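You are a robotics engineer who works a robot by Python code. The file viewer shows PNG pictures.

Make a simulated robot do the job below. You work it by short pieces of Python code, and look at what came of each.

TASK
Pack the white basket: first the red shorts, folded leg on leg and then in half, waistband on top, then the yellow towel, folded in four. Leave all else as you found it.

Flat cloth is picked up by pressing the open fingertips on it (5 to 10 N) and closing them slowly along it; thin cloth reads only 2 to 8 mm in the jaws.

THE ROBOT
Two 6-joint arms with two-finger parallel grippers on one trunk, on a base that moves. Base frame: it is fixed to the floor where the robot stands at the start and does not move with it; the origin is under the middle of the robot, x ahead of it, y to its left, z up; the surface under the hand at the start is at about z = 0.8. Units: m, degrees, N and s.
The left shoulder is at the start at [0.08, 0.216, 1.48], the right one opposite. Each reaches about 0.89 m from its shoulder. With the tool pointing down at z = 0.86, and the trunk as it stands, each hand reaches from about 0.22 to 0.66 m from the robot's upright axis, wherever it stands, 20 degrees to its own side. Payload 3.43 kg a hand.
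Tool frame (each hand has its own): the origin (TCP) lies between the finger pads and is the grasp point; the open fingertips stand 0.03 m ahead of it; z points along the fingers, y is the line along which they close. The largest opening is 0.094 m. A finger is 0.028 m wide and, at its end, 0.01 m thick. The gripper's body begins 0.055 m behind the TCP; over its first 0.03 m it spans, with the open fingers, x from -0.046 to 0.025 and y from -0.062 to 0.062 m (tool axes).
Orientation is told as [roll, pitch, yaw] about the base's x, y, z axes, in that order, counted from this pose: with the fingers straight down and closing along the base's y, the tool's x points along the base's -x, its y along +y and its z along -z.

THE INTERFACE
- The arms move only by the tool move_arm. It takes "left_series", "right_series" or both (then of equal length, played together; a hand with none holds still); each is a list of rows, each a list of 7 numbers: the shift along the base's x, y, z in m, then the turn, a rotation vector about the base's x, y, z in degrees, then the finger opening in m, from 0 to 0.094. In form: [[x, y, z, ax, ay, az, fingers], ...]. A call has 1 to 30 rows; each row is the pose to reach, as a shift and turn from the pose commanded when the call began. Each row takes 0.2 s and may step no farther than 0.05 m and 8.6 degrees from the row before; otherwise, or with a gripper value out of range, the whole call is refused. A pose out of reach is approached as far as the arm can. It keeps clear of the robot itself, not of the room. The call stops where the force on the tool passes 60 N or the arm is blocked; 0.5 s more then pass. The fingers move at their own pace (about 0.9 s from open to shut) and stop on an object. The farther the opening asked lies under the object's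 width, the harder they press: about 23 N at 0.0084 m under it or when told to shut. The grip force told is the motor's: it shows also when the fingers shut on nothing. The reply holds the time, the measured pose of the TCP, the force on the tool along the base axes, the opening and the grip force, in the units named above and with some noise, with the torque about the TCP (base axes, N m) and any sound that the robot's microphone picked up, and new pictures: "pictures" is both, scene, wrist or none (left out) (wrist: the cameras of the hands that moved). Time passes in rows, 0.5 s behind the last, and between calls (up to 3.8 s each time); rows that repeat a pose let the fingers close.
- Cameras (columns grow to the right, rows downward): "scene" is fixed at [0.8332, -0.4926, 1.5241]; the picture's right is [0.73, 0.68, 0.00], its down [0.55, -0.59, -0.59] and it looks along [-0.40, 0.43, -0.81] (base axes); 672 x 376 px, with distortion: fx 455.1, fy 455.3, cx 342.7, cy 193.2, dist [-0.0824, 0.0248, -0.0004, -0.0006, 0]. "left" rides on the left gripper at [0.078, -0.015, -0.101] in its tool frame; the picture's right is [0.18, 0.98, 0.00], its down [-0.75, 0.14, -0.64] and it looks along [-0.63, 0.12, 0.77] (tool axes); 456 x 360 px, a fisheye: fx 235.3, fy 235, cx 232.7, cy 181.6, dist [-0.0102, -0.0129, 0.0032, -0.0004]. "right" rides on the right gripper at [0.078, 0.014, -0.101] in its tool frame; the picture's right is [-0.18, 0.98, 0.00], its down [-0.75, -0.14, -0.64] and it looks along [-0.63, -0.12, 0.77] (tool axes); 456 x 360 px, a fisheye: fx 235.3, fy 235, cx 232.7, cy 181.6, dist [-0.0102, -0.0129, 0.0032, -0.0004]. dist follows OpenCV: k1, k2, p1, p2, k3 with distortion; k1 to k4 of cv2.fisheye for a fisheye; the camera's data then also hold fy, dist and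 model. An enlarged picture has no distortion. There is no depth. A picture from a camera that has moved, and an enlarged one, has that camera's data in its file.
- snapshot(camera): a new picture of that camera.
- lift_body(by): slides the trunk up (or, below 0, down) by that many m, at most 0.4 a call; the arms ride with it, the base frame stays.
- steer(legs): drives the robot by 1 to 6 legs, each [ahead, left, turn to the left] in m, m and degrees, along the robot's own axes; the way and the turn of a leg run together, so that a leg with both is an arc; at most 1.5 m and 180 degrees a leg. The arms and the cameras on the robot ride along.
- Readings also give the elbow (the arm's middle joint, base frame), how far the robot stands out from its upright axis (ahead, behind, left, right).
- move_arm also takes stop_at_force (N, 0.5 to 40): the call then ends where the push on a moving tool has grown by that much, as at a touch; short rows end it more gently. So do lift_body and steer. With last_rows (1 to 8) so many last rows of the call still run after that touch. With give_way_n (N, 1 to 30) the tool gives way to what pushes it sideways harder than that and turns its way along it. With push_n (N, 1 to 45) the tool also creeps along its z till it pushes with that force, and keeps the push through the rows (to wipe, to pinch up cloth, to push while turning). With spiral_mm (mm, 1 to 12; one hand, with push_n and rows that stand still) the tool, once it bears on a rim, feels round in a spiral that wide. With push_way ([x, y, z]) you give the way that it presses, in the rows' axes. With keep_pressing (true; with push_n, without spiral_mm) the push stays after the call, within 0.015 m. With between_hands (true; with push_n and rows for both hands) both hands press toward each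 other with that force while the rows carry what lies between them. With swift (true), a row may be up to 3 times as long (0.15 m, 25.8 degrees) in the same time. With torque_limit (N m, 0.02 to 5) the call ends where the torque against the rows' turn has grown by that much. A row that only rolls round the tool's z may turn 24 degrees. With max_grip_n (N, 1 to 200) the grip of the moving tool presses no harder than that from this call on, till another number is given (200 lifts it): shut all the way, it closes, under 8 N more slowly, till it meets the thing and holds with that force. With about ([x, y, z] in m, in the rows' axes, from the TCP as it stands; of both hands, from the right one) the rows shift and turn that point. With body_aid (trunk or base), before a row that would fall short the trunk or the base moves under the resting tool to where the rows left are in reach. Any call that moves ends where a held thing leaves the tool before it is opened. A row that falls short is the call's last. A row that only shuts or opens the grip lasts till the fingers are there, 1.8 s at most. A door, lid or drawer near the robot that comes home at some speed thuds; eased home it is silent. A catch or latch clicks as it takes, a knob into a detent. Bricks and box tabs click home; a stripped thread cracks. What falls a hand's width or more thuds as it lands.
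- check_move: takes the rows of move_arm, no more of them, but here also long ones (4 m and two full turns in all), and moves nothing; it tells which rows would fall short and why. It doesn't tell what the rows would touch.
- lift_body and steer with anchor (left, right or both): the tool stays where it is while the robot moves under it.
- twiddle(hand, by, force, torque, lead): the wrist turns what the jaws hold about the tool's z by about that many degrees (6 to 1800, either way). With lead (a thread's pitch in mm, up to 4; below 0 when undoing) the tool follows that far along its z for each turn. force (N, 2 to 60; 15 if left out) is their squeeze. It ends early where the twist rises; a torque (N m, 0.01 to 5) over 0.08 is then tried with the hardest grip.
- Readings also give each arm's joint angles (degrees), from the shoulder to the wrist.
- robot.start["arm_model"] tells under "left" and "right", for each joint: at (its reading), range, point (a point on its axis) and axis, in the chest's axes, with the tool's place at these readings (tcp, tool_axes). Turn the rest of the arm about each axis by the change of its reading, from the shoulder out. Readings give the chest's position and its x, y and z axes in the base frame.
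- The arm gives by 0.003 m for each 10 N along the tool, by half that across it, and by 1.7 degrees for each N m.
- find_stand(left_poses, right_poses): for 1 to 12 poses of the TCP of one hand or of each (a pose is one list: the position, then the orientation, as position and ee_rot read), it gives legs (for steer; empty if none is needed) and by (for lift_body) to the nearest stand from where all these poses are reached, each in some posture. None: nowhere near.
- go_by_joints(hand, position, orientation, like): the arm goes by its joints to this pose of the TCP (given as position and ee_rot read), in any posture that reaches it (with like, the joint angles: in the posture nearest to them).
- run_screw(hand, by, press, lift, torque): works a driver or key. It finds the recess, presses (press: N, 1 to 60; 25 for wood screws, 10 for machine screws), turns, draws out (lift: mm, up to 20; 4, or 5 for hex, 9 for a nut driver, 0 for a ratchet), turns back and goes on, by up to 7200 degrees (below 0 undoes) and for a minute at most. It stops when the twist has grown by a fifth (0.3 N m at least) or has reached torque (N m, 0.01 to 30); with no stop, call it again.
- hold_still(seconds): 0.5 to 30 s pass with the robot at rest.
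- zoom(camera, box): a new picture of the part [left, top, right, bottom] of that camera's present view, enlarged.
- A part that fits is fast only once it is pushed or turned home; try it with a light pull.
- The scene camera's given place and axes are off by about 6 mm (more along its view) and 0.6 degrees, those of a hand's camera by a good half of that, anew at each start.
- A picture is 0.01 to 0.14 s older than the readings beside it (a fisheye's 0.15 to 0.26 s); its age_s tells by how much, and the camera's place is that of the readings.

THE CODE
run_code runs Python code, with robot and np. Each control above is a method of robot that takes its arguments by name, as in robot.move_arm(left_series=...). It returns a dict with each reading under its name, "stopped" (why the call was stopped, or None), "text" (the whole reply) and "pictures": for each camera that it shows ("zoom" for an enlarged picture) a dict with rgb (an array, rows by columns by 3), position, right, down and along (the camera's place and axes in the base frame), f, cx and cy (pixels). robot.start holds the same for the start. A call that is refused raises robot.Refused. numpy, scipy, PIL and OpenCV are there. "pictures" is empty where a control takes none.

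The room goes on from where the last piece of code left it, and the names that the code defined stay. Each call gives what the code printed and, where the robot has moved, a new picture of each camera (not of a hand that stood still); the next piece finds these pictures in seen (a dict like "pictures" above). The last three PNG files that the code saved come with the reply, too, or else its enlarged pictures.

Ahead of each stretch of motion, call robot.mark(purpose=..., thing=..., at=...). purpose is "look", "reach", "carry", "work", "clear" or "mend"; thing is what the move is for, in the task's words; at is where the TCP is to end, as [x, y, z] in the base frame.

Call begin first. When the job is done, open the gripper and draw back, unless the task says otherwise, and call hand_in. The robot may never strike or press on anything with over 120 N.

Request:
begin()

```text
The code runs in /workdir/runs/start0.
clock: 0.0
left_position: [0.5843, 0.1094, 1.0198]
left_ee_rot: [0.0, 0.0, -0.1]
left_ft_force: [0.0, 0.0, 0.0]
left_ft_torque: [0.0, 0.0, 0.0]
left_grip_width: 0.094
left_grasp_force: 0.0
left_joint angles: [-11.9, 27.4, 0.0, 78.3, 0.0, -105.7, 11.8]
left_elbow: [0.275, 0.174, 1.175]
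right_position: [0.5417, -0.3372, 1.0445]
right_ee_rot: [0.0, 0.0, 0.0]
right_ft_force: [0.0, 0.0, 0.0]
right_ft_torque: [0.0, 0.0, 0.0]
right_grip_width: 0.094
right_grasp_force: 0.1
right_joint angles: [14.8, 22.2, 0.0, 91.2, 0.0, -113.4, -14.8]
right_elbow: [0.245, -0.259, 1.158]
trunk travel left (down, up): [-0.811, 0.029]
robot x, y, heading: [0.0002, -0.0014, -0.0]
stands out: [0.63, 0.33, 0.3, 0.4]
chest position: [0.0004, -0.0001, 1.4795]
chest axes: [[1.0, 0.0, -0.0003], [0.0, 1.0, 0.0001], [0.0003, -0.0001, 1.0]]
at 0 s; pictures: scene, right, left
```

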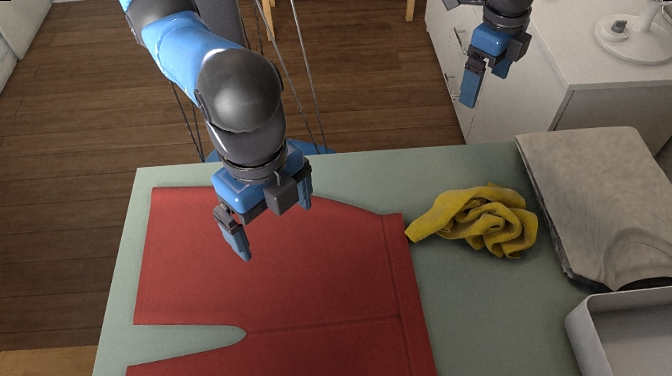

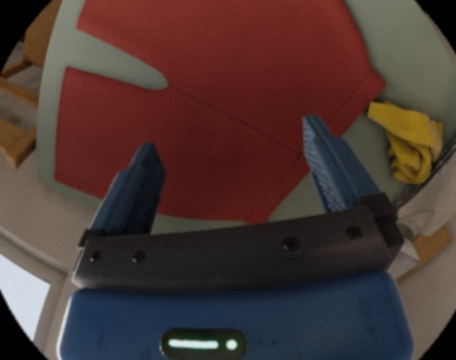

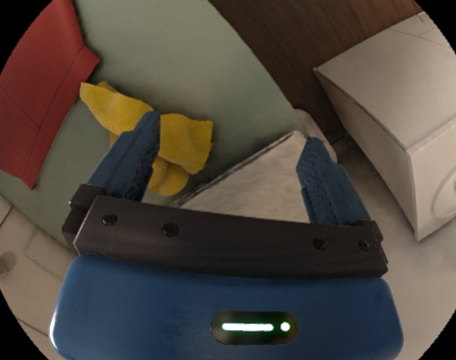

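```python
import numpy as np, cv2, os
from PIL import Image
print(robot.start.keys())
for k,v in robot.start['pictures'].items():
    print(k,{a:(b if a!='rgb' else b.shape) for a,b in v.items()})
print(robot.start['arm_model'])
print(robot.start['text'])
S0=robot.start['pictures']
for k in S0:
    im=Image.fromarray(S0[k]['rgb']); im.resize((im.width*2,im.height*2),Image.LANCZOS).save(f'{k}0.png')
print(os.getcwd())
```

```text
dict_keys(['stopped', 'text', 'clock', 'left_position', 'left_ee_rot', 'left_ft_force', 'left_ft_torque', 'left_grip_width', 'left_grasp_force', 'left_joint angles', 'left_elbow', 'right_position', 'right_ee_rot', 'right_ft_force', 'right_ft_torque', 'right_grip_width', 'right_grasp_force', 'right_joint angles', 'right_elbow', 'trunk travel left (down, up)', 'robot x, y, heading', 'stands out', 'chest position', 'chest axes', 'pictures', 'arm_model'])
scene {'position': array([ 0.8332, -0.4926,  1.5241]), 'right': array([0.7322, 0.681 , 0.    ]), 'down': array([ 0.5514, -0.5929, -0.5869]), 'along': array([-0.3997,  0.4297, -0.8097]), 'f': 455.1, 'cx': 342.7, 'cy': 193.2, 'fy': 455.3, 'dist': array([-0.0824,  0.0248, -0.0004, -0.0006,  0.    ]), 'model': 'radial', 'age_s': 0.084, 'rgb': (376, 672, 3)}
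right {'position': array([ 0.4636, -0.3223,  1.1457]), 'right': array([ 0.1845,  0.9828, -0.0013]), 'down': array([ 0.7535, -0.1406,  0.6423]), 'along': array([ 0.6311, -0.1195, -0.7665]), 'f': 235.3, 'cx': 232.7, 'cy': 181.6, 'fy': 235.0, 'dist': array([-0.0102, -0.0129,  0.0032, -0.0004]), 'model': 'fisheye', 'age_s': 0.19, 'rgb': (360, 456, 3)}
left {'position': array([0.5068, 0.0955, 1.1209]), 'right': array([-1.821e-01,  9.833e-01, -2.000e-04]), 'down': array([0.7541, 0.1398, 0.6418]), 'along': array([ 0.631 ,  0.1166, -0.767 ]), 'f': 235.3, 'cx': 232.7, 'cy': 181.6, 'fy': 235.0, 'dist': array([-0.0102, -0.0129,  0.0032, -0.0004]), 'model': 'fisheye', 'age_s': 0.238, 'rgb': (360, 456, 3)}
{'left': {'at': [-11.92, 27.37, 0.0, 78.34, -0.04, -105.75, 11.82], 'range': [[-107.0, 107.0], [-66.0, 124.0], [0.0, 0.0], [2.0, 147.0], [-164.0, 164.0], [-115.0, 115.0], [-172.0, 172.0]], 'point': [[0.0796, 0.2157, 0.1021], [0.0796, 0.2157, 0.0002], [0.1285, 0.2054, -0.0963], [0.2749, 0.1745, -0.3046], [0.3804, 0.1522, -0.3127], [0.5838, 0.1093, -0.2541], [0.5837, 0.1094, -0.3241]], 'axis': [[-0.0003, 0.0001, 1.0], [-0.2065, -0.9785, 0.0], [0.0, 0.0, 0.0], [-0.2065, -0.9785, 0.0], [-0.9418, 0.1988, -0.271], [-0.2063, -0.9785, -0.0007], [0.0002, -0.0008, 1.0]], 'slides': [False, False, False, False, False, False, False], 'tcp': [0.5837, 0.1095, -0.4591], 'tool_axes': [[-1.0, 0.0014, 0.0002], [0.0014, 1.0, 0.0008], [-0.0002, 0.0008, -1.0]]}, 'right': {'at': [14.75, 22.16, 0.0, 91.19, -0.01, -113.36, -14.76], 'range': [[-107.0, 107.0], [-66.0, 124.0], [0.0, 0.0], [2.0, 147.0], [-164.0, 164.0], [-115.0, 115.0], [-172.0, 172.0]], 'point': [[0.0796, -0.2155, 0.1021], [0.0796, -0.2156, 0.0002], [0.1193, -0.226, -0.1004], [0.245, -0.2591, -0.3214], [0.3494, -0.2866, -0.3151], [0.5411, -0.3371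, -0.2295], [0.5411, -0.3371, -0.2995]], 'axis': [[0.0003, -0.0001, -1.0], [-0.2546, -0.967, 0.0], [0.0, 0.0, 0.0], [-0.2546, -0.967, 0.0], [0.8878, -0.2338, 0.3965], [-0.2547, -0.967, 0.0002], [0.0, -0.0002, -1.0]], 'slides': [False, False, False, False, False, False, False], 'tcp': [0.5411, -0.3371, -0.4345], 'tool_axes': [[-1.0, -0.0001, 0.0], [-0.0001, 1.0, -0.0002], [0.0, -0.0002, -1.0]]}}
clock: 0.0
left_position: [0.5843, 0.1094, 1.0198]
left_ee_rot: [0.0, 0.0, -0.1]
left_ft_force: [0.0, 0.0, 0.0]
left_ft_torque: [0.0, 0.0, 0.0]
left_grip_width: 0.094
left_grasp_force: 0.0
left_joint angles: [-11.9, 27.4, 0.0, 78.3, 0.0, -105.7, 11.8]
left_elbow: [0.275, 0.174, 1.175]
right_position: [0.5417, -0.3372, 1.0445]
right_ee_rot: [0.0, 0.0, 0.0]
right_ft_force: [0.0, 0.0, 0.0]
right_ft_torque: [0.0, 0.0, 0.0]
right_grip_width: 0.094
right_grasp_force: 0.1
right_joint angles: [14.8, 22.2, 0.0, 91.2, 0.0, -113.4, -14.8]
right_elbow: [0.245, -0.259, 1.158]
trunk travel left (down, up): [-0.811, 0.029]
robot x, y, heading: [0.0002, -0.0014, -0.0]
stands out: [0.63, 0.33, 0.3, 0.4]
chest position: [0.0004, -0.0001, 1.4795]
chest axes: [[1.0, 0.0, -0.0003], [0.0, 1.0, 0.0001], [0.0003, -0.0001, 1.0]]
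/workdir/runs/start0
at 0 s; pictures: scene0.png, right0.png, left0.png
```

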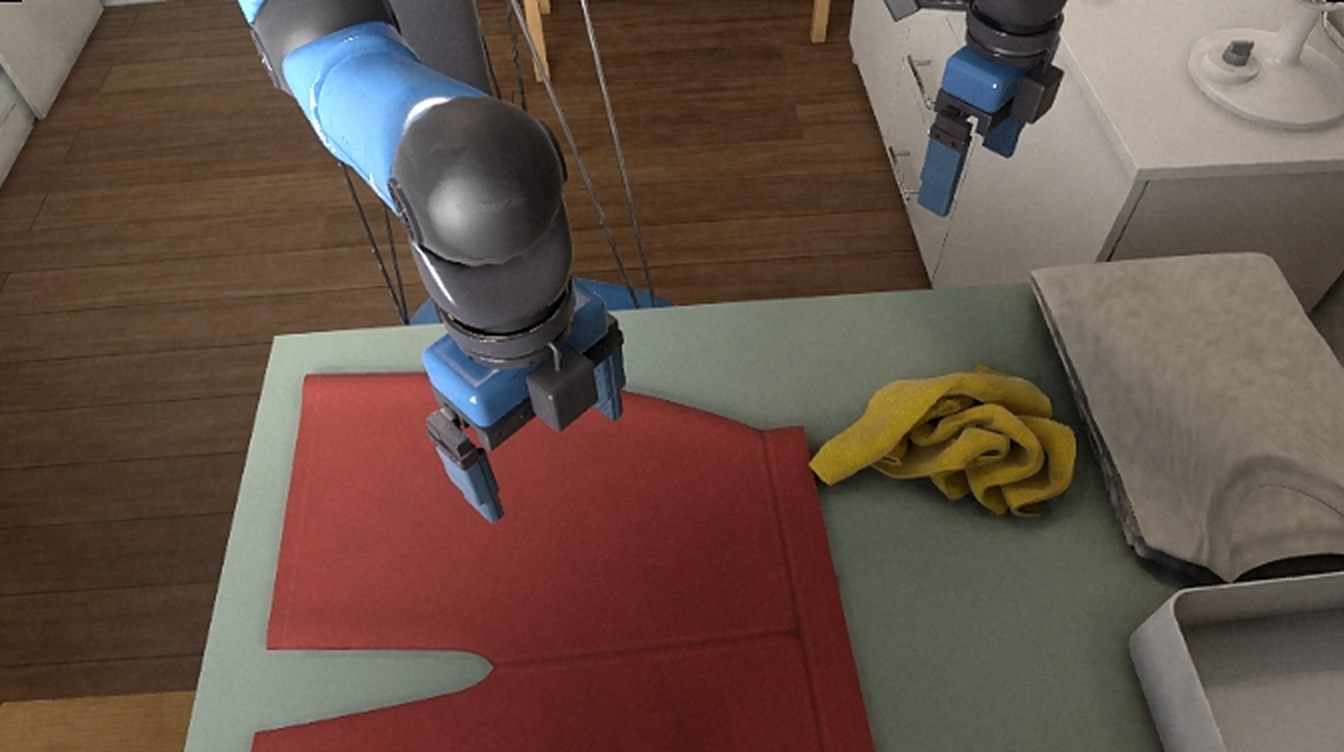

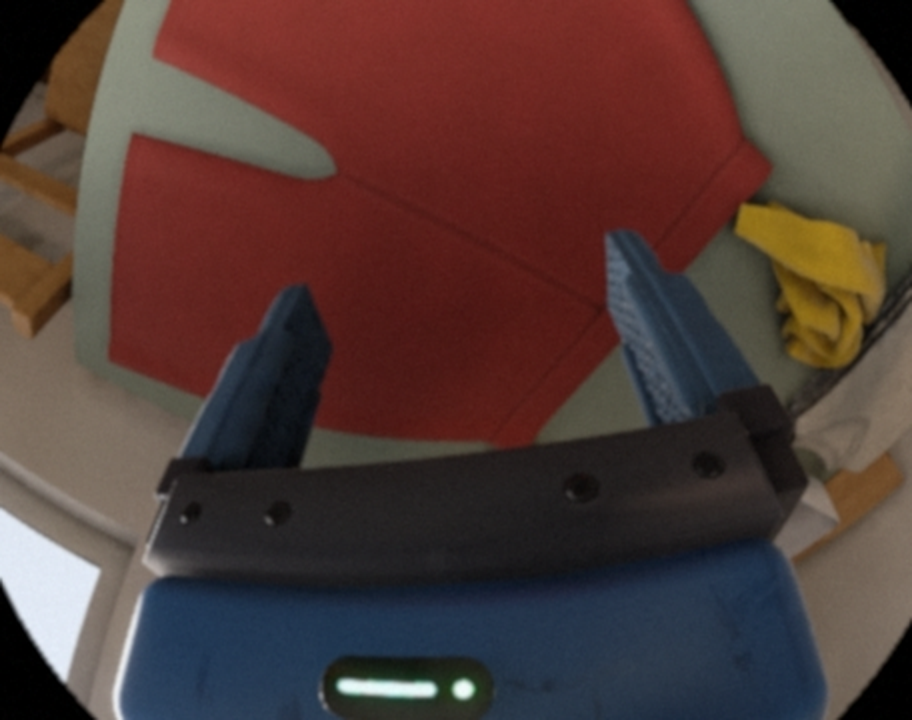

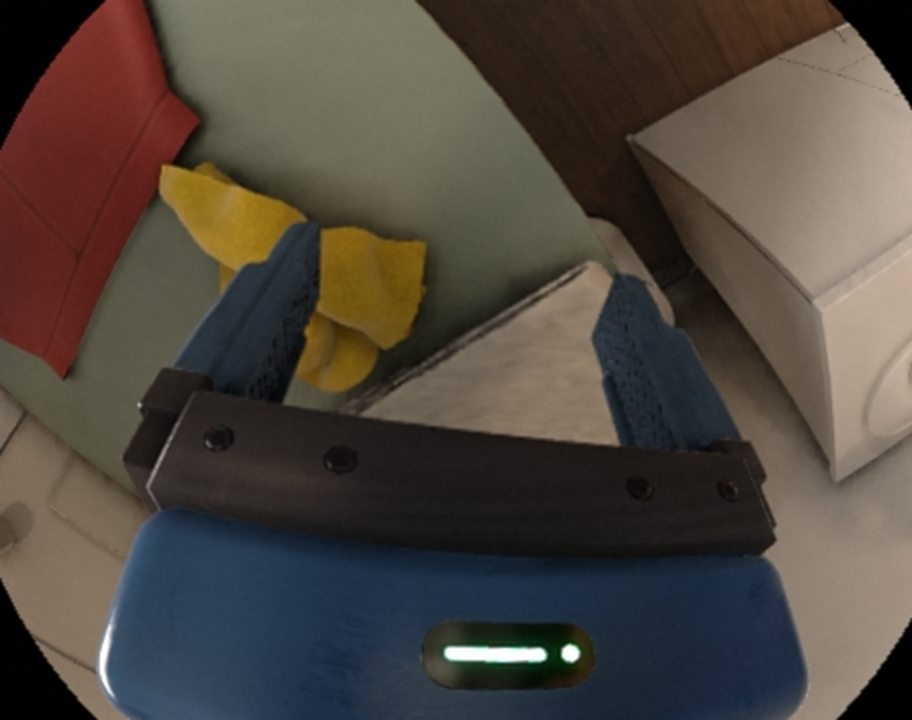

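```python
def proj(c,P):
    P=np.asarray(P,float); sh=P.shape[:-1]; P=P.reshape(-1,3)-np.array(c['position'])
    x=P@np.array(c['right']); y=P@np.array(c['down']); z=P@np.array(c['along'])
    d=c.get('dist'); m=c.get('model'); fy=c.get('fy',c['f'])
    if m=='fisheye':
        r=np.hypot(x,y)+1e-12; th=np.arctan2(r,z)
        td=th*(1+d[0]*th**2+d[1]*th**4+d[2]*th**6+d[3]*th**8)
        u=td*x/r; v=td*y/r
        bad=th>1.35
    else:
        zz=np.where(z>1e-6,z,1e-6); a=x/zz; b=y/zz; r2=a*a+b*b
        if d is None or len(d)<5: u,v=a,b
        else:
            k=1+d[0]*r2+d[1]*r2**2+d[4]*r2**3
            u=a*k+2*d[2]*a*b+d[3]*(r2+2*a*a); v=b*k+d[2]*(r2+2*b*b)+2*d[3]*a*b
        bad=(z<=0)|(r2>2)
    o=np.stack([c['cx']+c['f']*u,c['cy']+fy*v],-1); o[bad]=-1e4
    return o.reshape(*sh,2)
def ray(c,uv):
    uv=np.asarray(uv,float).reshape(-1,1,2)
    K=np.array([[c['f'],0,c['cx']],[0,c.get('fy',c['f']),c['cy']],[0,0,1]])
    m=c.get('model'); d=c.get('dist')
    if m=='fisheye': n=cv2.fisheye.undistortPoints(uv,K,np.array(d,float))
    elif d is not None and len(d)>=5: n=cv2.undistortPoints(uv,K,np.array(d,float))
    else: n=cv2.undistortPoints(uv,K,None)
    n=n.reshape(-1,2)
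    r=n[:,:1]*np.array(c['right'])+n[:,1:]*np.array(c['down'])+np.array(c['along'])
    return r/np.linalg.norm(r,axis=1,keepdims=True)
def bp(c,uv,z=0.8):
    r=ray(c,uv); p=np.array(c['position']); t=(z-p[2])/r[:,2]
    return (p+t[:,None]*r).squeeze()
def tri(obs):
    A=np.zeros((3,3));b=np.zeros(3)
    for c,uv in obs:
        r=ray(c,uv)[0]; M=np.eye(3)-np.outer(r,r); A+=M;b+=M@np.array(c['position'])
    P=np.linalg.solve(A,b)
    return P,[np.round(proj(c,P)-uv,1) for c,uv in obs]
for name,obs in dict(
  crotch=[(S0['scene'],(247,333.5)),(S0['right'],(168,85.5))],
  wbc=[(S0['scene'],(402,213)),(S0['right'],(386,84.5)),(S0['left'],(100.5,60.5))],
  hem1=[(S0['scene'],(133.5,324)),(S0['right'],(76.5,27.5))],
  hem2=[(S0['scene'],(126.5,366.5)),(S0['right'],(66,66))],
  ).items(): print(name,tri(obs))
print(bp(S0['scene'],[(137,168),(516,143),(93,375)]))
```

```text
crotch (array([ 0.54734019, -0.42821623,  0.80154943]), [array([-6.7,  0.9]), array([6.6, 2. ])])
wbc (array([ 0.58450249, -0.07878287,  0.80625332]), [array([-6.5,  0.8]), array([2.6, 1.4]), array([3. , 4.4])])
hem1 (array([ 0.40157939, -0.54425163,  0.81170672]), [array([-5.6, -2. ]), array([4.7, 2.2])])
hem2 (array([ 0.4524487 , -0.59064363,  0.80981514]), [array([-5.8, -1.6]), array([4.4, 1.7])])
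[[ 0.11831083 -0.35248091  0.8       ]
 [ 0.6593286   0.24564022  0.8       ]
 [ 0.42909405 -0.63175699  0.8       ]]
at 0 s; pictures: none, as the robot has not moved
```

```python
TH=np.radians(-42.0)
EA=np.array([np.cos(TH),np.sin(TH),0]); EL=np.array([-np.sin(TH),np.cos(TH),0]); EZ=np.array([0,0,1.])
def W(a,l,z=0.8): return a*EA+l*EL+z*EZ
def T(P): P=np.asarray(P); return np.stack([P@EA,P@EL,P[...,2]],-1)
def ortho(c,z=0.8,a=(0.2,1.2),l=(-0.35,0.95),res=0.001,grid=0.1):
    A=np.arange(a[1],a[0],-res); L=np.arange(l[1],l[0],-res)
    AA,LL=np.meshgrid(A,L,indexing='ij')
    P=AA[...,None]*EA+LL[...,None]*EL+z*EZ
    uv=proj(c,P).astype(np.float32)
    im=cv2.remap(np.ascontiguousarray(c['rgb']),uv[...,0],uv[...,1],cv2.INTER_CUBIC)
    if grid:
        ov=im.copy()
        for v in np.arange(np.ceil(a[0]/grid)*grid,a[1],grid):
            y=int(round((a[1]-v)/res)); cv2.line(ov,(0,y),(im.shape[1],y),(0,255,255),1); cv2.putText(im,f'{v:.2f}',(2,y-2),0,0.45,(0,255,255),1); cv2.putText(ov,f'{v:.2f}',(2,y-2),0,0.45,(0,255,255),1)
        for v in np.arange(np.ceil(l[0]/grid)*grid,l[1],grid):
            x=int(round((l[1]-v)/res)); cv2.line(ov,(x,0),(x,im.shape[0]),(0,255,255),1); cv2.putText(im,f'{v:.2f}',(x+2,12),0,0.45,(0,255,255),1); cv2.putText(ov,f'{v:.2f}',(x+2,12),0,0.45,(0,255,255),1)
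        im=cv2.addWeighted(im,0.7,ov,0.3,0)
    return im
def sv(im,n): Image.fromarray(im).save(n+'.png')
for k in S0: sv(ortho(S0[k]),'o_'+k)
```

```text
at 0 s; pictures: o_scene.png, o_right.png, o_left.png
```

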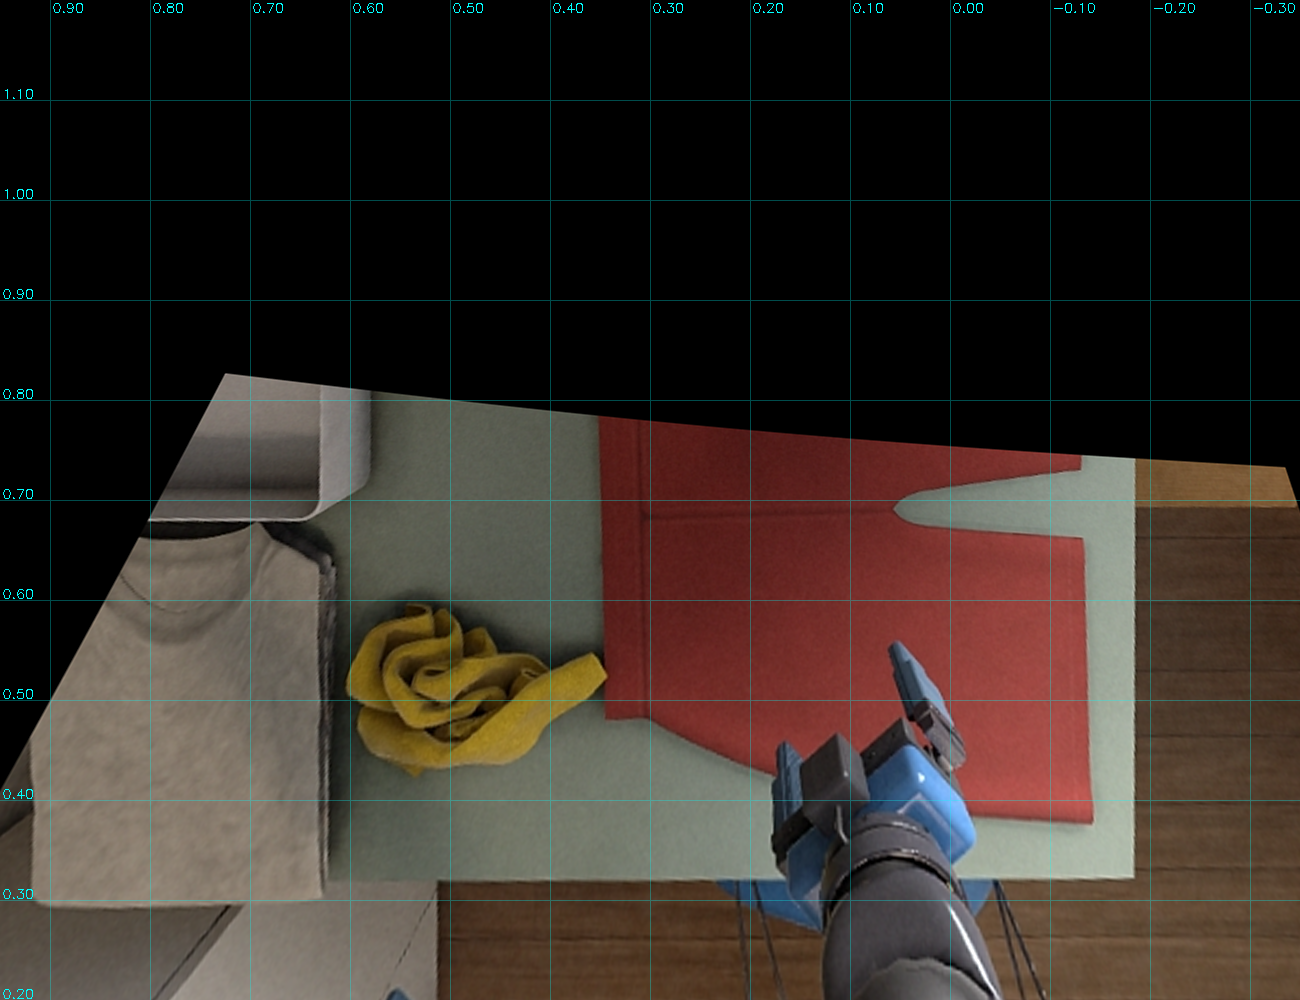

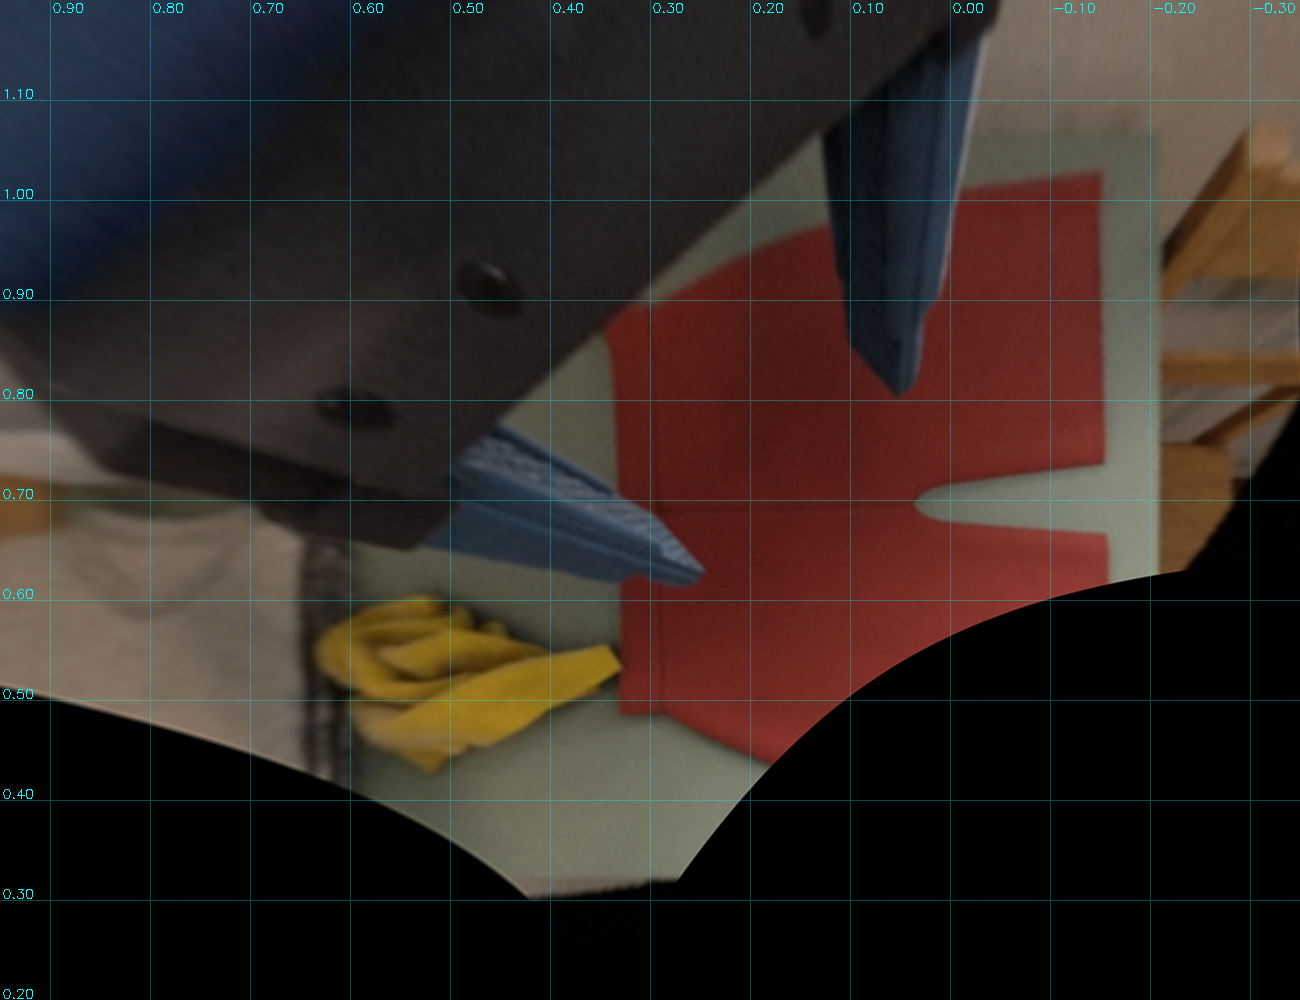

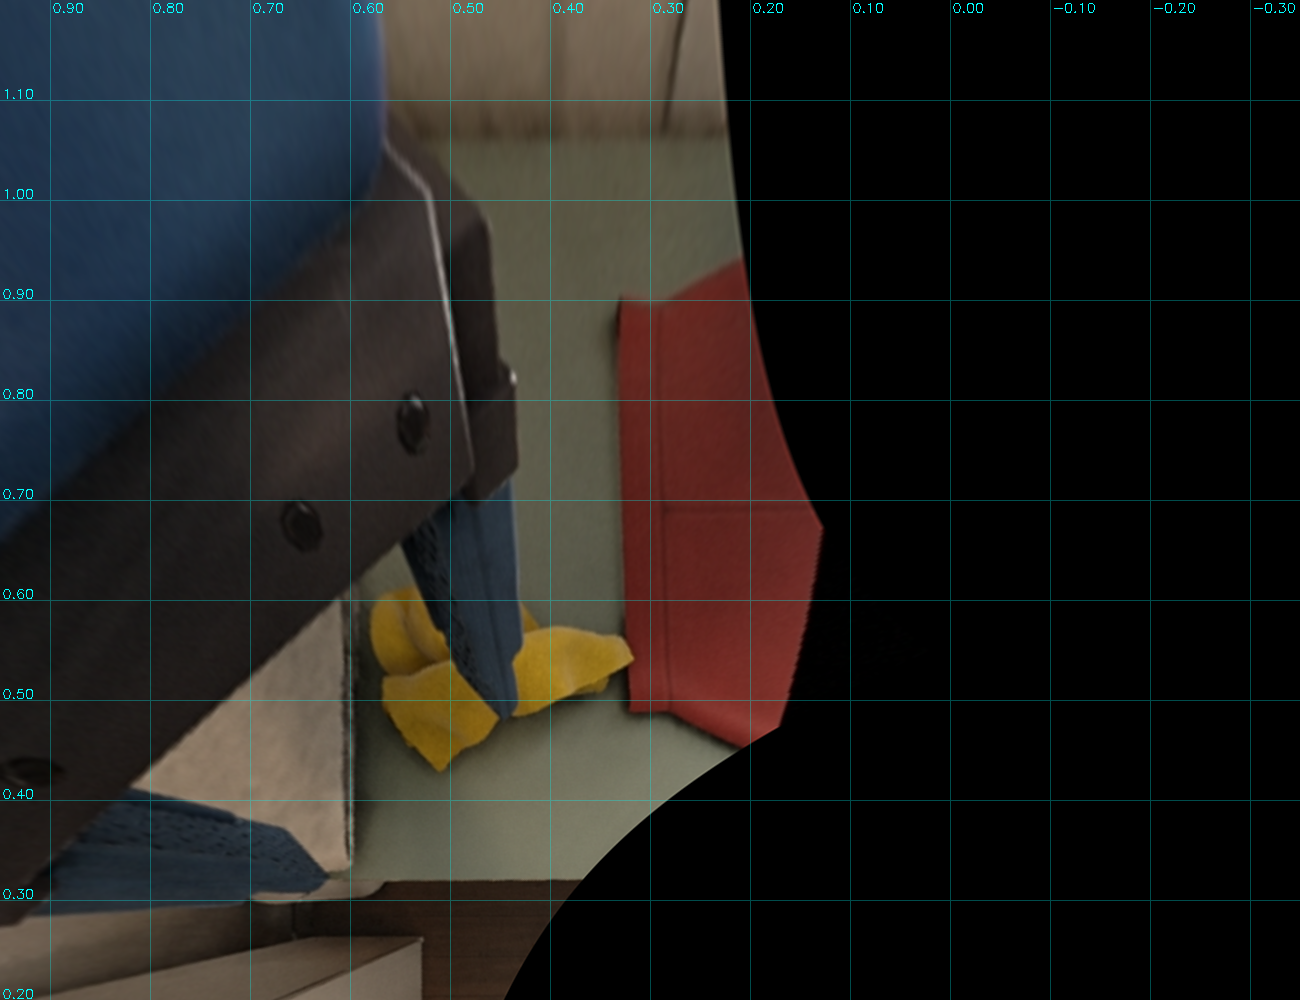

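```python
z1=robot.zoom(camera='scene',box=[150,0,400,180])
z2=robot.zoom(camera='scene',box=[390,160,560,280])
z3=robot.zoom(camera='scene',box=[500,220,672,376])
for z in (z1,z2,z3):
    c=z['pictures']['zoom']; print({a:(b if a!='rgb' else b.shape) for a,b in c.items()})
```

```text
{'position': array([ 0.8332, -0.4926,  1.5241]), 'right': array([0.7322, 0.681 , 0.    ]), 'down': array([ 0.5514, -0.5929, -0.5869]), 'along': array([-0.3997,  0.4297, -0.8097]), 'f': 928.3, 'cx': 478.4, 'cy': 404.5, 'age_s': 0.084, 'rgb': (378, 672, 3)}
{'position': array([ 0.8332, -0.4926,  1.5241]), 'right': array([0.7322, 0.681 , 0.    ]), 'down': array([ 0.5514, -0.5929, -0.5869]), 'along': array([-0.3997,  0.4297, -0.8097]), 'f': 1403.0, 'cx': -79.5, 'cy': 104.0, 'age_s': 0.084, 'rgb': (378, 672, 3)}
{'position': array([ 0.8332, -0.4926,  1.5241]), 'right': array([0.7322, 0.681 , 0.    ]), 'down': array([ 0.5514, -0.5929, -0.5869]), 'along': array([-0.3997,  0.4297, -0.8097]), 'f': 1039.3, 'cx': -151.9, 'cy': -61.9, 'age_s': 0.084, 'rgb': (378, 672, 3)}
at 0 s; pictures: 002_zoom.png, 003_zoom.png, 004_zoom.png
```

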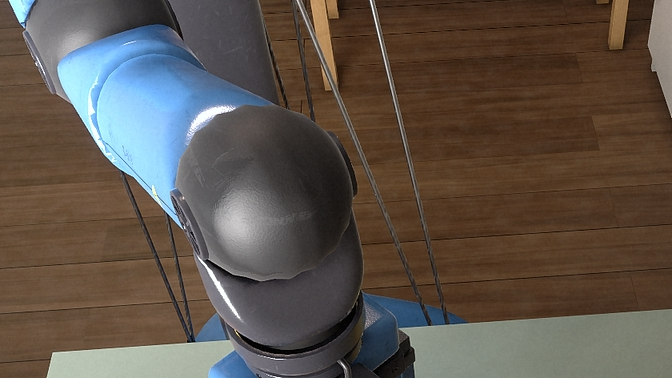

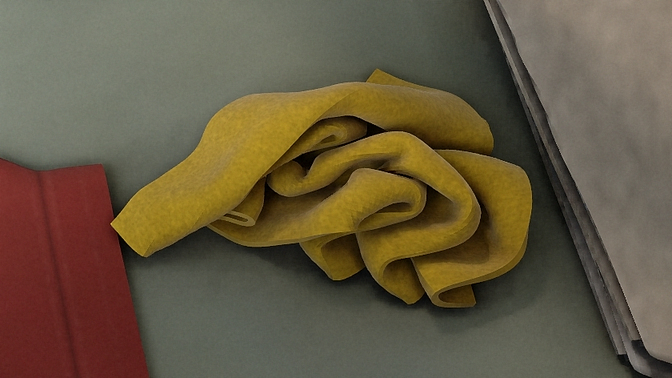

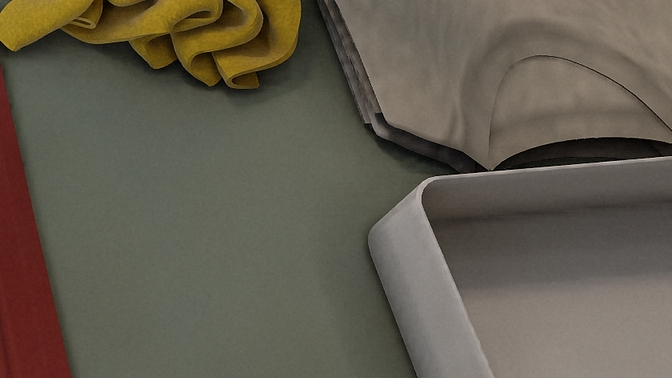

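```python
def fs(L=None,R=None):
    kw={}
    if L: kw['left_poses']=[list(map(float,W(*p[:3])))+list(p[3:]) for p in L]
    if R: kw['right_poses']=[list(map(float,W(*p[:3])))+list(p[3:]) for p in R]
    try:
        r=robot.find_stand(**kw); print({k:v for k,v in r.items() if k!='pictures'})
    except Exception as e: print('ERR',e)
fs([(0.87,0.30,0.83,0,0,-42)],[(0.99,-0.12,0.83,0,0,-42)])
fs([(0.52,0.30,0.83,0,0,-42)],[(0.41,-0.12,0.83,0,0,-42)])
fs(None,[(0.99,-0.12,0.83,0,0,-42)])
fs(None,[(0.9,-0.12,0.83,0,0,-42)])
fs(None,[(0.8,-0.12,0.83,0,0,-42)])
fs([(0.87,0.75,0.85,0,0,-42)],None)
fs([(0.95,0.75,0.85,0,0,-42)],None)
for z in (0.1,0.2,0.3): print(z,T(bp(S0['scene'],[(205,160),(222,152),(288,139),(315,144),(335,152)],z)).round(3))
```

```text
{'stopped': None, 'text': 'legs: None\nby: None', 'legs': None, 'by': None}
{'stopped': None, 'text': 'legs: [[0.075, -0.075, 0.0], [0.0, 0.0, -15.0]]\nby: -0.2', 'legs': [[0.075, -0.075, 0.0], [0.0, 0.0, -15.0]], 'by': -0.2}
{'stopped': None, 'text': 'legs: [[0.075, -0.15, 0.0]]\nby: -0.3', 'legs': [[0.075, -0.15, 0.0]], 'by': -0.3}
{'stopped': None, 'text': 'legs: [[0.075, -0.15, 0.0]]\nby: -0.2', 'legs': [[0.075, -0.15, 0.0]], 'by': -0.2}
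{'stopped': None, 'text': 'legs: [[0.075, -0.075, 0.0]]\nby: -0.2', 'legs': [[0.075, -0.075, 0.0]], 'by': -0.2}
{'stopped': None, 'text': 'legs: [[0.375, 0.15, 0.0], [0.0, 0.0, -60.0]]\nby: -0.3', 'legs': [[0.375, 0.15, 0.0], [0.0, 0.0, -60.0]], 'by': -0.3}
{'stopped': None, 'text': 'legs: None\nby: None', 'legs': None, 'by': None}
0.1 [[-0.297 -0.266  0.1  ]
 [-0.335 -0.199  0.1  ]
 [-0.382  0.077  0.1  ]
 [-0.344  0.189  0.1  ]
 [-0.292  0.27   0.1  ]]
0.2 [[-0.21  -0.234  0.2  ]
 [-0.244 -0.172  0.2  ]
 [-0.289  0.085  0.2  ]
 [-0.253  0.19   0.2  ]
 [-0.205  0.264  0.2  ]]
0.3 [[-0.122 -0.202  0.3  ]
 [-0.154 -0.144  0.3  ]
 [-0.195  0.093  0.3  ]
 [-0.162  0.19   0.3  ]
 [-0.118  0.259  0.3  ]]
at 0 s; pictures: scene
```

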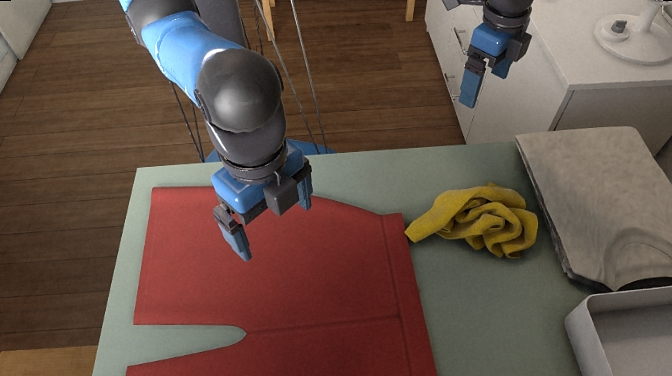

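```python
print('cab floor',T(bp(S0['scene'],[(425,20),(467,143),(446,85)],0.0)).round(3))
P,e=tri([(S0['scene'],(569,86)),(S0['left'],(408,151))]); print(T(P).round(3),e)
P,e=tri([(S0['scene'],(569,86)),(S0['left'],(315,69))]); print(T(P).round(3),e)
from scipy.spatial.transform import Rotation as Rot
from scipy.optimize import least_squares
AM=robot.start['arm_model']
def fk(hand,q):
    m=AM[hand]; R=np.eye(3); t=np.zeros(3); pts=[]
    for i in range(7):
        p=np.array(m['point'][i]); ax=np.array(m['axis'][i])
        pts.append(R@p+t)
        if i==2: continue
        Ri=Rot.from_rotvec(ax/np.linalg.norm(ax)*np.radians(q[i]-m['at'][i])).as_matrix()
        t=R@(p-Ri@p)+t; R=R@Ri
    return R@np.array(m['tcp'])+t, R@np.array(m['tool_axes']).T, np.array(pts)
R0=np.array([[-1,0,0],[0,1,0],[0,0,-1.]])
def Rtool(yaw=0,tilt=0,tdir=0):
    # yaw relative to table ahead; tilt: fingers lean toward table direction tdir (deg from ahead, + left)
    d=np.radians(tdir)+TH; ax=np.array([np.sin(d),-np.cos(d),0])
    return Rot.from_rotvec(ax*np.radians(tilt)).as_matrix()@Rot.from_euler('z',np.radians(yaw)+TH).as_matrix()@R0
def ik(hand,P,R,stand,q0=None):
    # stand: a,l,heading(rel table),chest z
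    C=W(stand[0],stand[1],stand[3]); Rc=Rot.from_euler('z',np.radians(stand[2])+TH).as_matrix()
    p=Rc.T@(P-C); Rr=Rc.T@R; m=AM[hand]; idx=[0,1,3,4,5,6]
    lo=np.array([m['range'][i][0] for i in idx]); hi=np.array([m['range'][i][1] for i in idx])
    def full(x): q=np.zeros(7); q[idx]=x; return q
    def f(x):
        a,b,_=fk(hand,full(x)); return np.r_[a-p,0.2*Rot.from_matrix(b@Rr.T).as_rotvec()]
    x0=np.array(q0 if q0 is not None else m['at'])[idx]
    s=least_squares(f,np.clip(x0,lo+.1,hi-.1),bounds=(lo,hi),x_scale=50,max_nfev=60)
    q=full(s.x); pts=fk(hand,q)[2]
    return np.linalg.norm(s.fun),q,T(Rc@pts[3]+C)
print(Rtool(0,30,0)[:,2]@EA)
for cz in (1.48,1.38,1.28,1.18):
  for tilt in (0,20,45):
    ok=[a for a in np.arange(0.1,1.0,0.02) if ik('right',W(a,-0.216,0.83),Rtool(0,tilt),(0,0,0,cz))[0]<1e-3]
    print(cz,tilt,(round(min(ok),2),round(max(ok),2)) if ok else None, ik('right',W(min(ok),-0.216,0.83),Rtool(0,tilt),(0,0,0,cz))[1:] if ok else '')
```

```text
cab floor [[-1.349  0.877  0.   ]
 [-0.381  0.875  0.   ]
 [-0.777  0.869 -0.   ]]
[0.126 0.833 0.762] [array([-3.8,  4.1]), array([3.6, 4.1])]
[0.329 0.558 0.976] [array([-57.6,  -3.7]), array([  6.9, 118.6])]
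0.5
1.48 0 (np.float64(0.1), np.float64(0.6)) (array([ 1.15345272e+00, -4.83416838e+01,  0.00000000e+00,  1.11445142e+02,
        7.29756803e-03, -6.31155971e+01, -1.15473930e+00]), array([-0.16640346, -0.21062213,  1.21164343]))
1.48 20 (np.float64(0.1), np.float64(0.64)) (array([ -0.46754378, -55.7710586 ,   0.        , 108.16617679,
        -0.28692361, -32.40803083,   0.68651182]), array([-0.19910247, -0.21784956,  1.24571734]))
1.48 45 (np.float64(0.1), np.float64(0.68)) (array([ -0.18573876, -57.06789098,   0.        ,  93.618599  ,
         0.87129298,   8.43804101,  -0.72304702]), array([-0.2043459 , -0.21649467,  1.25208563]))
1.38 0 (np.float64(0.1), np.float64(0.66)) (array([ 1.17426006e+00, -5.59051020e+01,  0.00000000e+00,  1.32162722e+02,
        6.79613550e-03, -7.62697614e+01, -1.17448673e+00]), array([-0.19960207, -0.20984935,  1.14636929]))
1.38 20 (np.float64(0.1), np.float64(0.72)) (array([ -0.47553138, -65.99999828,   0.        , 129.15539046,
        -0.22843474, -43.21899999,   0.61799144]), array([-0.23631055, -0.21819251,  1.19894267]))
1.38 45 (np.float64(0.14), np.float64(0.76)) (array([ -0.27811328, -65.61900548,   0.        , 118.31164987,
        -1.4358721 ,  -7.70732527,   1.62691728]), array([-0.2351056 , -0.217098  ,  1.19684568]))
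1.28 0 (np.float64(0.2), np.float64(0.7)) (array([ 2.01184233e-01, -3.78178430e+01,  0.00000000e+00,  1.45971154e+02,
        6.88176652e-03, -1.08165359e+02, -1.99132850e-01]), array([-0.11326189, -0.21490357,  0.9712167 ]))
1.28 20 (np.float64(0.22), np.float64(0.78)) (array([ 3.45953341e-01, -4.90180481e+01,  0.00000000e+00,  1.46999699e+02,
        1.28373982e-01, -7.79790572e+01, -3.48937265e-01]), array([-0.16960125, -0.21407183,  1.01456729]))
1.28 45 (np.float64(0.22), np.float64(0.82)) (array([ -5.08572749, -62.92261033,   0.        , 139.95961588,
        -6.71825379, -32.33966694,   9.29250109]), array([-0.22492776, -0.24268133,  1.08224541]))
1.18 0 (np.float64(0.66), np.float64(0.74)) (array([ 4.20441712e-02,  4.31296329e+01,  0.00000000e+00,  7.05957981e+01,
        7.03818672e-03, -1.13737462e+02, -3.95328464e-02]), array([ 0.35440969, -0.21578181,  0.94110034]))
1.18 20 (np.float64(0.48), np.float64(0.8)) (array([ 7.41473535e-02,  6.72145731e+00,  0.00000000e+00,  1.28182818e+02,
        3.49284938e-02, -1.14916323e+02, -5.37428915e-02]), array([ 0.15886024, -0.21568998,  0.82467569]))
1.18 45 (np.float64(0.4), np.float64(0.86)) (array([ 1.38891444e-01, -2.36172137e+01,  0.00000000e+00,  1.46556438e+02,
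        1.06548881e-01, -7.79513677e+01, -1.15790998e-01]), array([-0.03156944, -0.21531521,  0.83333983]))
at 0 s; pictures: none, as the robot has not moved
```

```python
z1=robot.zoom(camera='right',box=[366,180,456,300])
z2=robot.zoom(camera='left',box=[0,150,130,330])
z3=robot.zoom(camera='left',box=[60,60,240,210])
ZL=z3['pictures']['zoom']; ZR=z1['pictures']['zoom']
```

```text
at 0 s; pictures: 013_zoom.png, 014_zoom.png, 015_zoom.png
```

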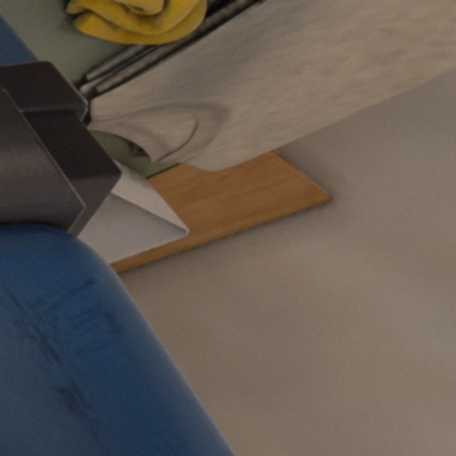

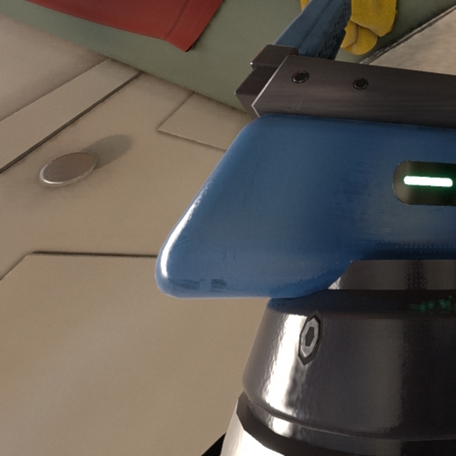

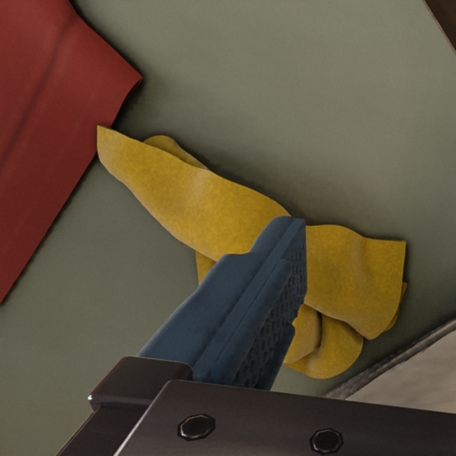

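```python
print('basket bottom left corner',T(bp(ZR,(146,178),0.8)).round(3))
for z in (0.87,0.88,0.89,0.9): print(z,T(bp(ZR,[(188,232),(112,262),(110,192)],z)).round(3), T(bp(S0['scene'],[(588,296),(671,286),(625,375)],z)).round(3))
print('table left edge',T(bp(ZR,[(146,178),(184,163)],0.8)).round(3))
print('scene base',T(bp(S0['scene'],[(565,320),(582,375)],0.8)).round(3))
zz=robot.zoom(camera='right',box=[20,10,330,230])['pictures']['zoom']
sv(ortho(zz,a=(0.45,1.15),l=(-0.3,0.5)),'o')
```

```text
basket bottom left corner [0.718 0.9   0.8  ]
0.87 [[0.729 0.935 0.87 ]
 [0.843 0.947 0.87 ]
 [0.727 0.727 0.87 ]] [[0.708 0.598 0.87 ]
 [0.707 0.742 0.87 ]
 [0.83  0.605 0.87 ]]
0.88 [[0.722 0.903 0.88 ]
 [0.832 0.915 0.88 ]
 [0.721 0.704 0.88 ]] [[0.712 0.591 0.88 ]
 [0.71  0.734 0.88 ]
 [0.832 0.599 0.88 ]]
0.89 [[0.716 0.872 0.89 ]
 [0.822 0.883 0.89 ]
 [0.715 0.68  0.89 ]] [[0.715 0.585 0.89 ]
 [0.714 0.725 0.89 ]
 [0.834 0.592 0.89 ]]
0.9 [[0.71  0.841 0.9  ]
 [0.812 0.852 0.9  ]
 [0.709 0.656 0.9  ]] [[0.719 0.579 0.9  ]
 [0.718 0.717 0.9  ]
 [0.836 0.586 0.9  ]]
table left edge [[0.718 0.9   0.8  ]
 [0.668 0.904 0.8  ]]
scene base [[0.719 0.585 0.8  ]
 [0.809 0.58  0.8  ]]
at 0 s; pictures: o.png
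```

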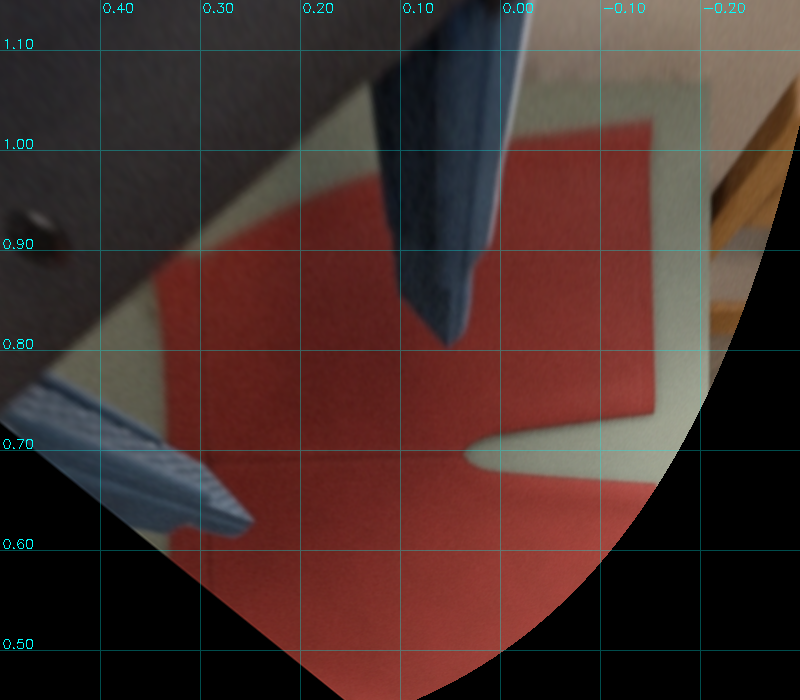

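```python
def rpy(R): return [float(x) for x in Rot.from_matrix(R@R0.T).as_euler('xyz',degrees=True)]
def Rof(e): return Rot.from_euler('xyz',e,degrees=True).as_matrix()@R0
for tilt in (15,25,35):
    print('tilt',tilt)
    fs([(0.87,0.31,0.83,*rpy(Rtool(0,tilt)))],[(0.99,-0.125,0.83,*rpy(Rtool(0,tilt)))])
for st in [(0.17,0.1,10,1.23),(0.17,0.1,15,1.23),(0.17,0.05,15,1.20),(0.15,0.08,15,1.20),(0.17,0.08,15,1.26)]:
    for tilt in (15,25):
        out=[]
        for h,p in (('left',(0.878,0.31)),('right',(1.0,-0.125))):
            P=W(*p,0.8)-0.03*Rtool(0,tilt)[:,2]
            e,q,el=ik(h,P,Rtool(0,tilt),st); out.append((round(e,3),q.round(0).tolist(),el.round(2).tolist()))
        print(st,tilt,out)
```

```text
tilt 15
{'stopped': None, 'text': 'legs: None\nby: None', 'legs': None, 'by': None}
tilt 25
{'stopped': None, 'text': 'legs: [[0.15, -0.075, 0.0], [0.0, 0.0, -30.0]]\nby: -0.4', 'legs': [[0.15, -0.075, 0.0], [0.0, 0.0, -30.0]], 'by': -0.4}
tilt 35
{'stopped': None, 'text': 'legs: [[0.15, -0.075, 0.0], [0.0, 0.0, -30.0]]\nby: -0.5', 'legs': [[0.15, -0.075, 0.0], [0.0, 0.0, -30.0]], 'by': -0.5}
(0.17, 0.1, 10, 1.23) 15 [(np.float64(0.0), [-12.0, 46.0, 0.0, 54.0, -0.0, -85.0, 2.0], [0.5, 0.32, 1.01]), (np.float64(0.001), [12.0, 67.0, 0.0, 12.0, 1.0, -64.0, -3.0], [0.63, -0.11, 1.12])]
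(0.17, 0.1, 10, 1.23) 25 [(np.float64(0.0), [-12.0, 38.0, 0.0, 67.0, -1.0, -80.0, 2.0], [0.46, 0.32, 0.97]), (np.float64(0.0), [12.0, 48.0, 0.0, 47.0, 1.0, -71.0, -3.0], [0.58, -0.11, 1.02])]
(0.17, 0.1, 15, 1.23) 15 [(np.float64(0.0), [-17.0, 52.0, 0.0, 44.0, -0.0, -80.0, 2.0], [0.5, 0.32, 1.03]), (np.float64(0.0), [18.0, 55.0, 0.0, 36.0, 1.0, -77.0, -3.0], [0.62, -0.11, 1.05])]
(0.17, 0.1, 15, 1.23) 25 [(np.float64(0.0), [-17.0, 42.0, 0.0, 60.0, -1.0, -77.0, 2.0], [0.46, 0.32, 0.99]), (np.float64(0.0), [19.0, 44.0, 0.0, 55.0, 2.0, -75.0, -4.0], [0.58, -0.11, 1.0])]
(0.17, 0.05, 15, 1.2) 15 [(np.float64(0.0), [-12.0, 52.0, 0.0, 49.0, 1.0, -86.0, -3.0], [0.5, 0.29, 1.01]), (np.float64(0.0), [14.0, 55.0, 0.0, 43.0, -0.0, -83.0, 1.0], [0.62, -0.13, 1.02])]
(0.17, 0.05, 15, 1.2) 25 [(np.float64(0.0), [-12.0, 43.0, 0.0, 64.0, 1.0, -81.0, -3.0], [0.46, 0.29, 0.96]), (np.float64(0.0), [14.0, 45.0, 0.0, 60.0, -1.0, -80.0, 1.0], [0.58, -0.13, 0.97])]
(0.15, 0.08, 15, 1.2) 15 [(np.float64(0.0), [-15.0, 58.0, 0.0, 37.0, 0.0, -80.0, -0.0], [0.5, 0.31, 1.04]), (np.float64(0.0), [17.0, 63.0, 0.0, 26.0, 0.0, -74.0, -2.0], [0.62, -0.12, 1.07])]
(0.15, 0.08, 15, 1.2) 25 [(np.float64(0.0), [-15.0, 47.0, 0.0, 56.0, 0.0, -78.0, -0.0], [0.46, 0.31, 0.98]), (np.float64(0.0), [17.0, 49.0, 0.0, 51.0, 1.0, -75.0, -2.0], [0.58, -0.12, 0.99])]
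(0.17, 0.08, 15, 1.26) 15 [(np.float64(0.0), [-15.0, 52.0, 0.0, 37.0, 0.0, -74.0, -0.0], [0.5, 0.31, 1.07]), (np.float64(0.0), [17.0, 57.0, 0.0, 28.0, 0.0, -70.0, -2.0], [0.63, -0.12, 1.09])]
(0.17, 0.08, 15, 1.26) 25 [(np.float64(0.0), [-15.0, 41.0, 0.0, 55.0, 0.0, -72.0, -0.0], [0.46, 0.31, 1.01]), (np.float64(0.0), [17.0, 44.0, 0.0, 50.0, 1.0, -69.0, -2.0], [0.58, -0.12, 1.03])]
at 0 s; pictures: scene
```

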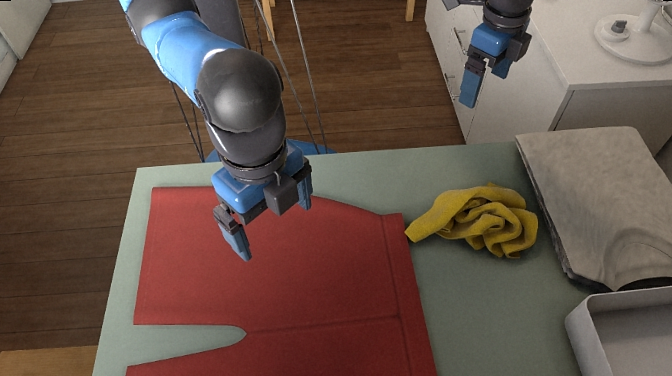

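```python
ST={'r':robot.start}
def upd(r,show=True):
    ST['r']=r
    if show:
        s=f"t={r['clock']} stopped={r['stopped']}\n"
        for h in ('left','right'):
            if h+'_position' in r:
                s+=f" {h}: T={T(np.array(r[h+'_position'])).round(4).tolist()} rpy={r[h+'_ee_rot']} F={r[h+'_ft_force']} w={r[h+'_grip_width']} g={r[h+'_grasp_force']} q={r[h+'_joint angles']} el={T(np.array(r[h+'_elbow'])).round(2).tolist()}\n"
        s+=f" stand={np.round(stand(),3).tolist()}"
        known=('clock','left_','right_','trunk travel','robot x','stands out','chest')
        ex=[l for l in r['text'].split('\n') if not l.startswith(known)]
        print(s, ex)
    return r
def stand():
    r=ST['r']; x,y,h=r['robot x, y, heading']; t=T(np.array([x,y,0.]))
    return (t[0],t[1],h-np.degrees(TH),r['chest position'][2])
def leg_to(a,l,hd):
    x,y,h=ST['r']['robot x, y, heading']; P=W(a,l); d=np.array([P[0]-x,P[1]-y]); hr=np.radians(h)
    d=np.array([[np.cos(hr),np.sin(hr)],[-np.sin(hr),np.cos(hr)]])@d
    th=np.radians(hd+np.degrees(TH)-h)
    if abs(th)>1e-3:
        V=np.array([[np.sin(th),-(1-np.cos(th))],[1-np.cos(th),np.sin(th)]])/th; d=np.linalg.solve(V,d)
    return [float(d[0]),float(d[1]),float(np.degrees(th))]
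def mark(p,thing,at): robot.mark(purpose=p,thing=thing,at=[float(x) for x in W(*at)])
lg=leg_to(0.17,0.075,14); print(lg)
mark('reach','red shorts',(0.99,-0.12,0.83))
r=upd(robot.steer(legs=[lg]))
```

```text
[0.1866302995290245, -0.012402110040457855, -28.0]
t=2.3 stopped=None
 left: T=[0.7111, 0.3231, 1.0187] rpy=[0.1, 0.2, -28.1] F=[0.2, 0.1, -0.2] w=0.094 g=0.1 q=[-11.9, 27.4, 0.0, 78.3, -0.1, -105.8, 11.8] el=[0.39, 0.31, 1.18]
 right: T=[0.7777, -0.1206, 1.0428] rpy=[0.1, 0.2, -28.0] F=[-0.2, 0.1, 0.3] w=0.094 g=0.1 q=[14.8, 22.2, 0.0, 91.2, 0.0, -113.4, -14.8] el=[0.47, -0.12, 1.16]
 stand=[0.169, 0.075, 14.1, 1.48] []
at 2 s; pictures: scene, right, left
```

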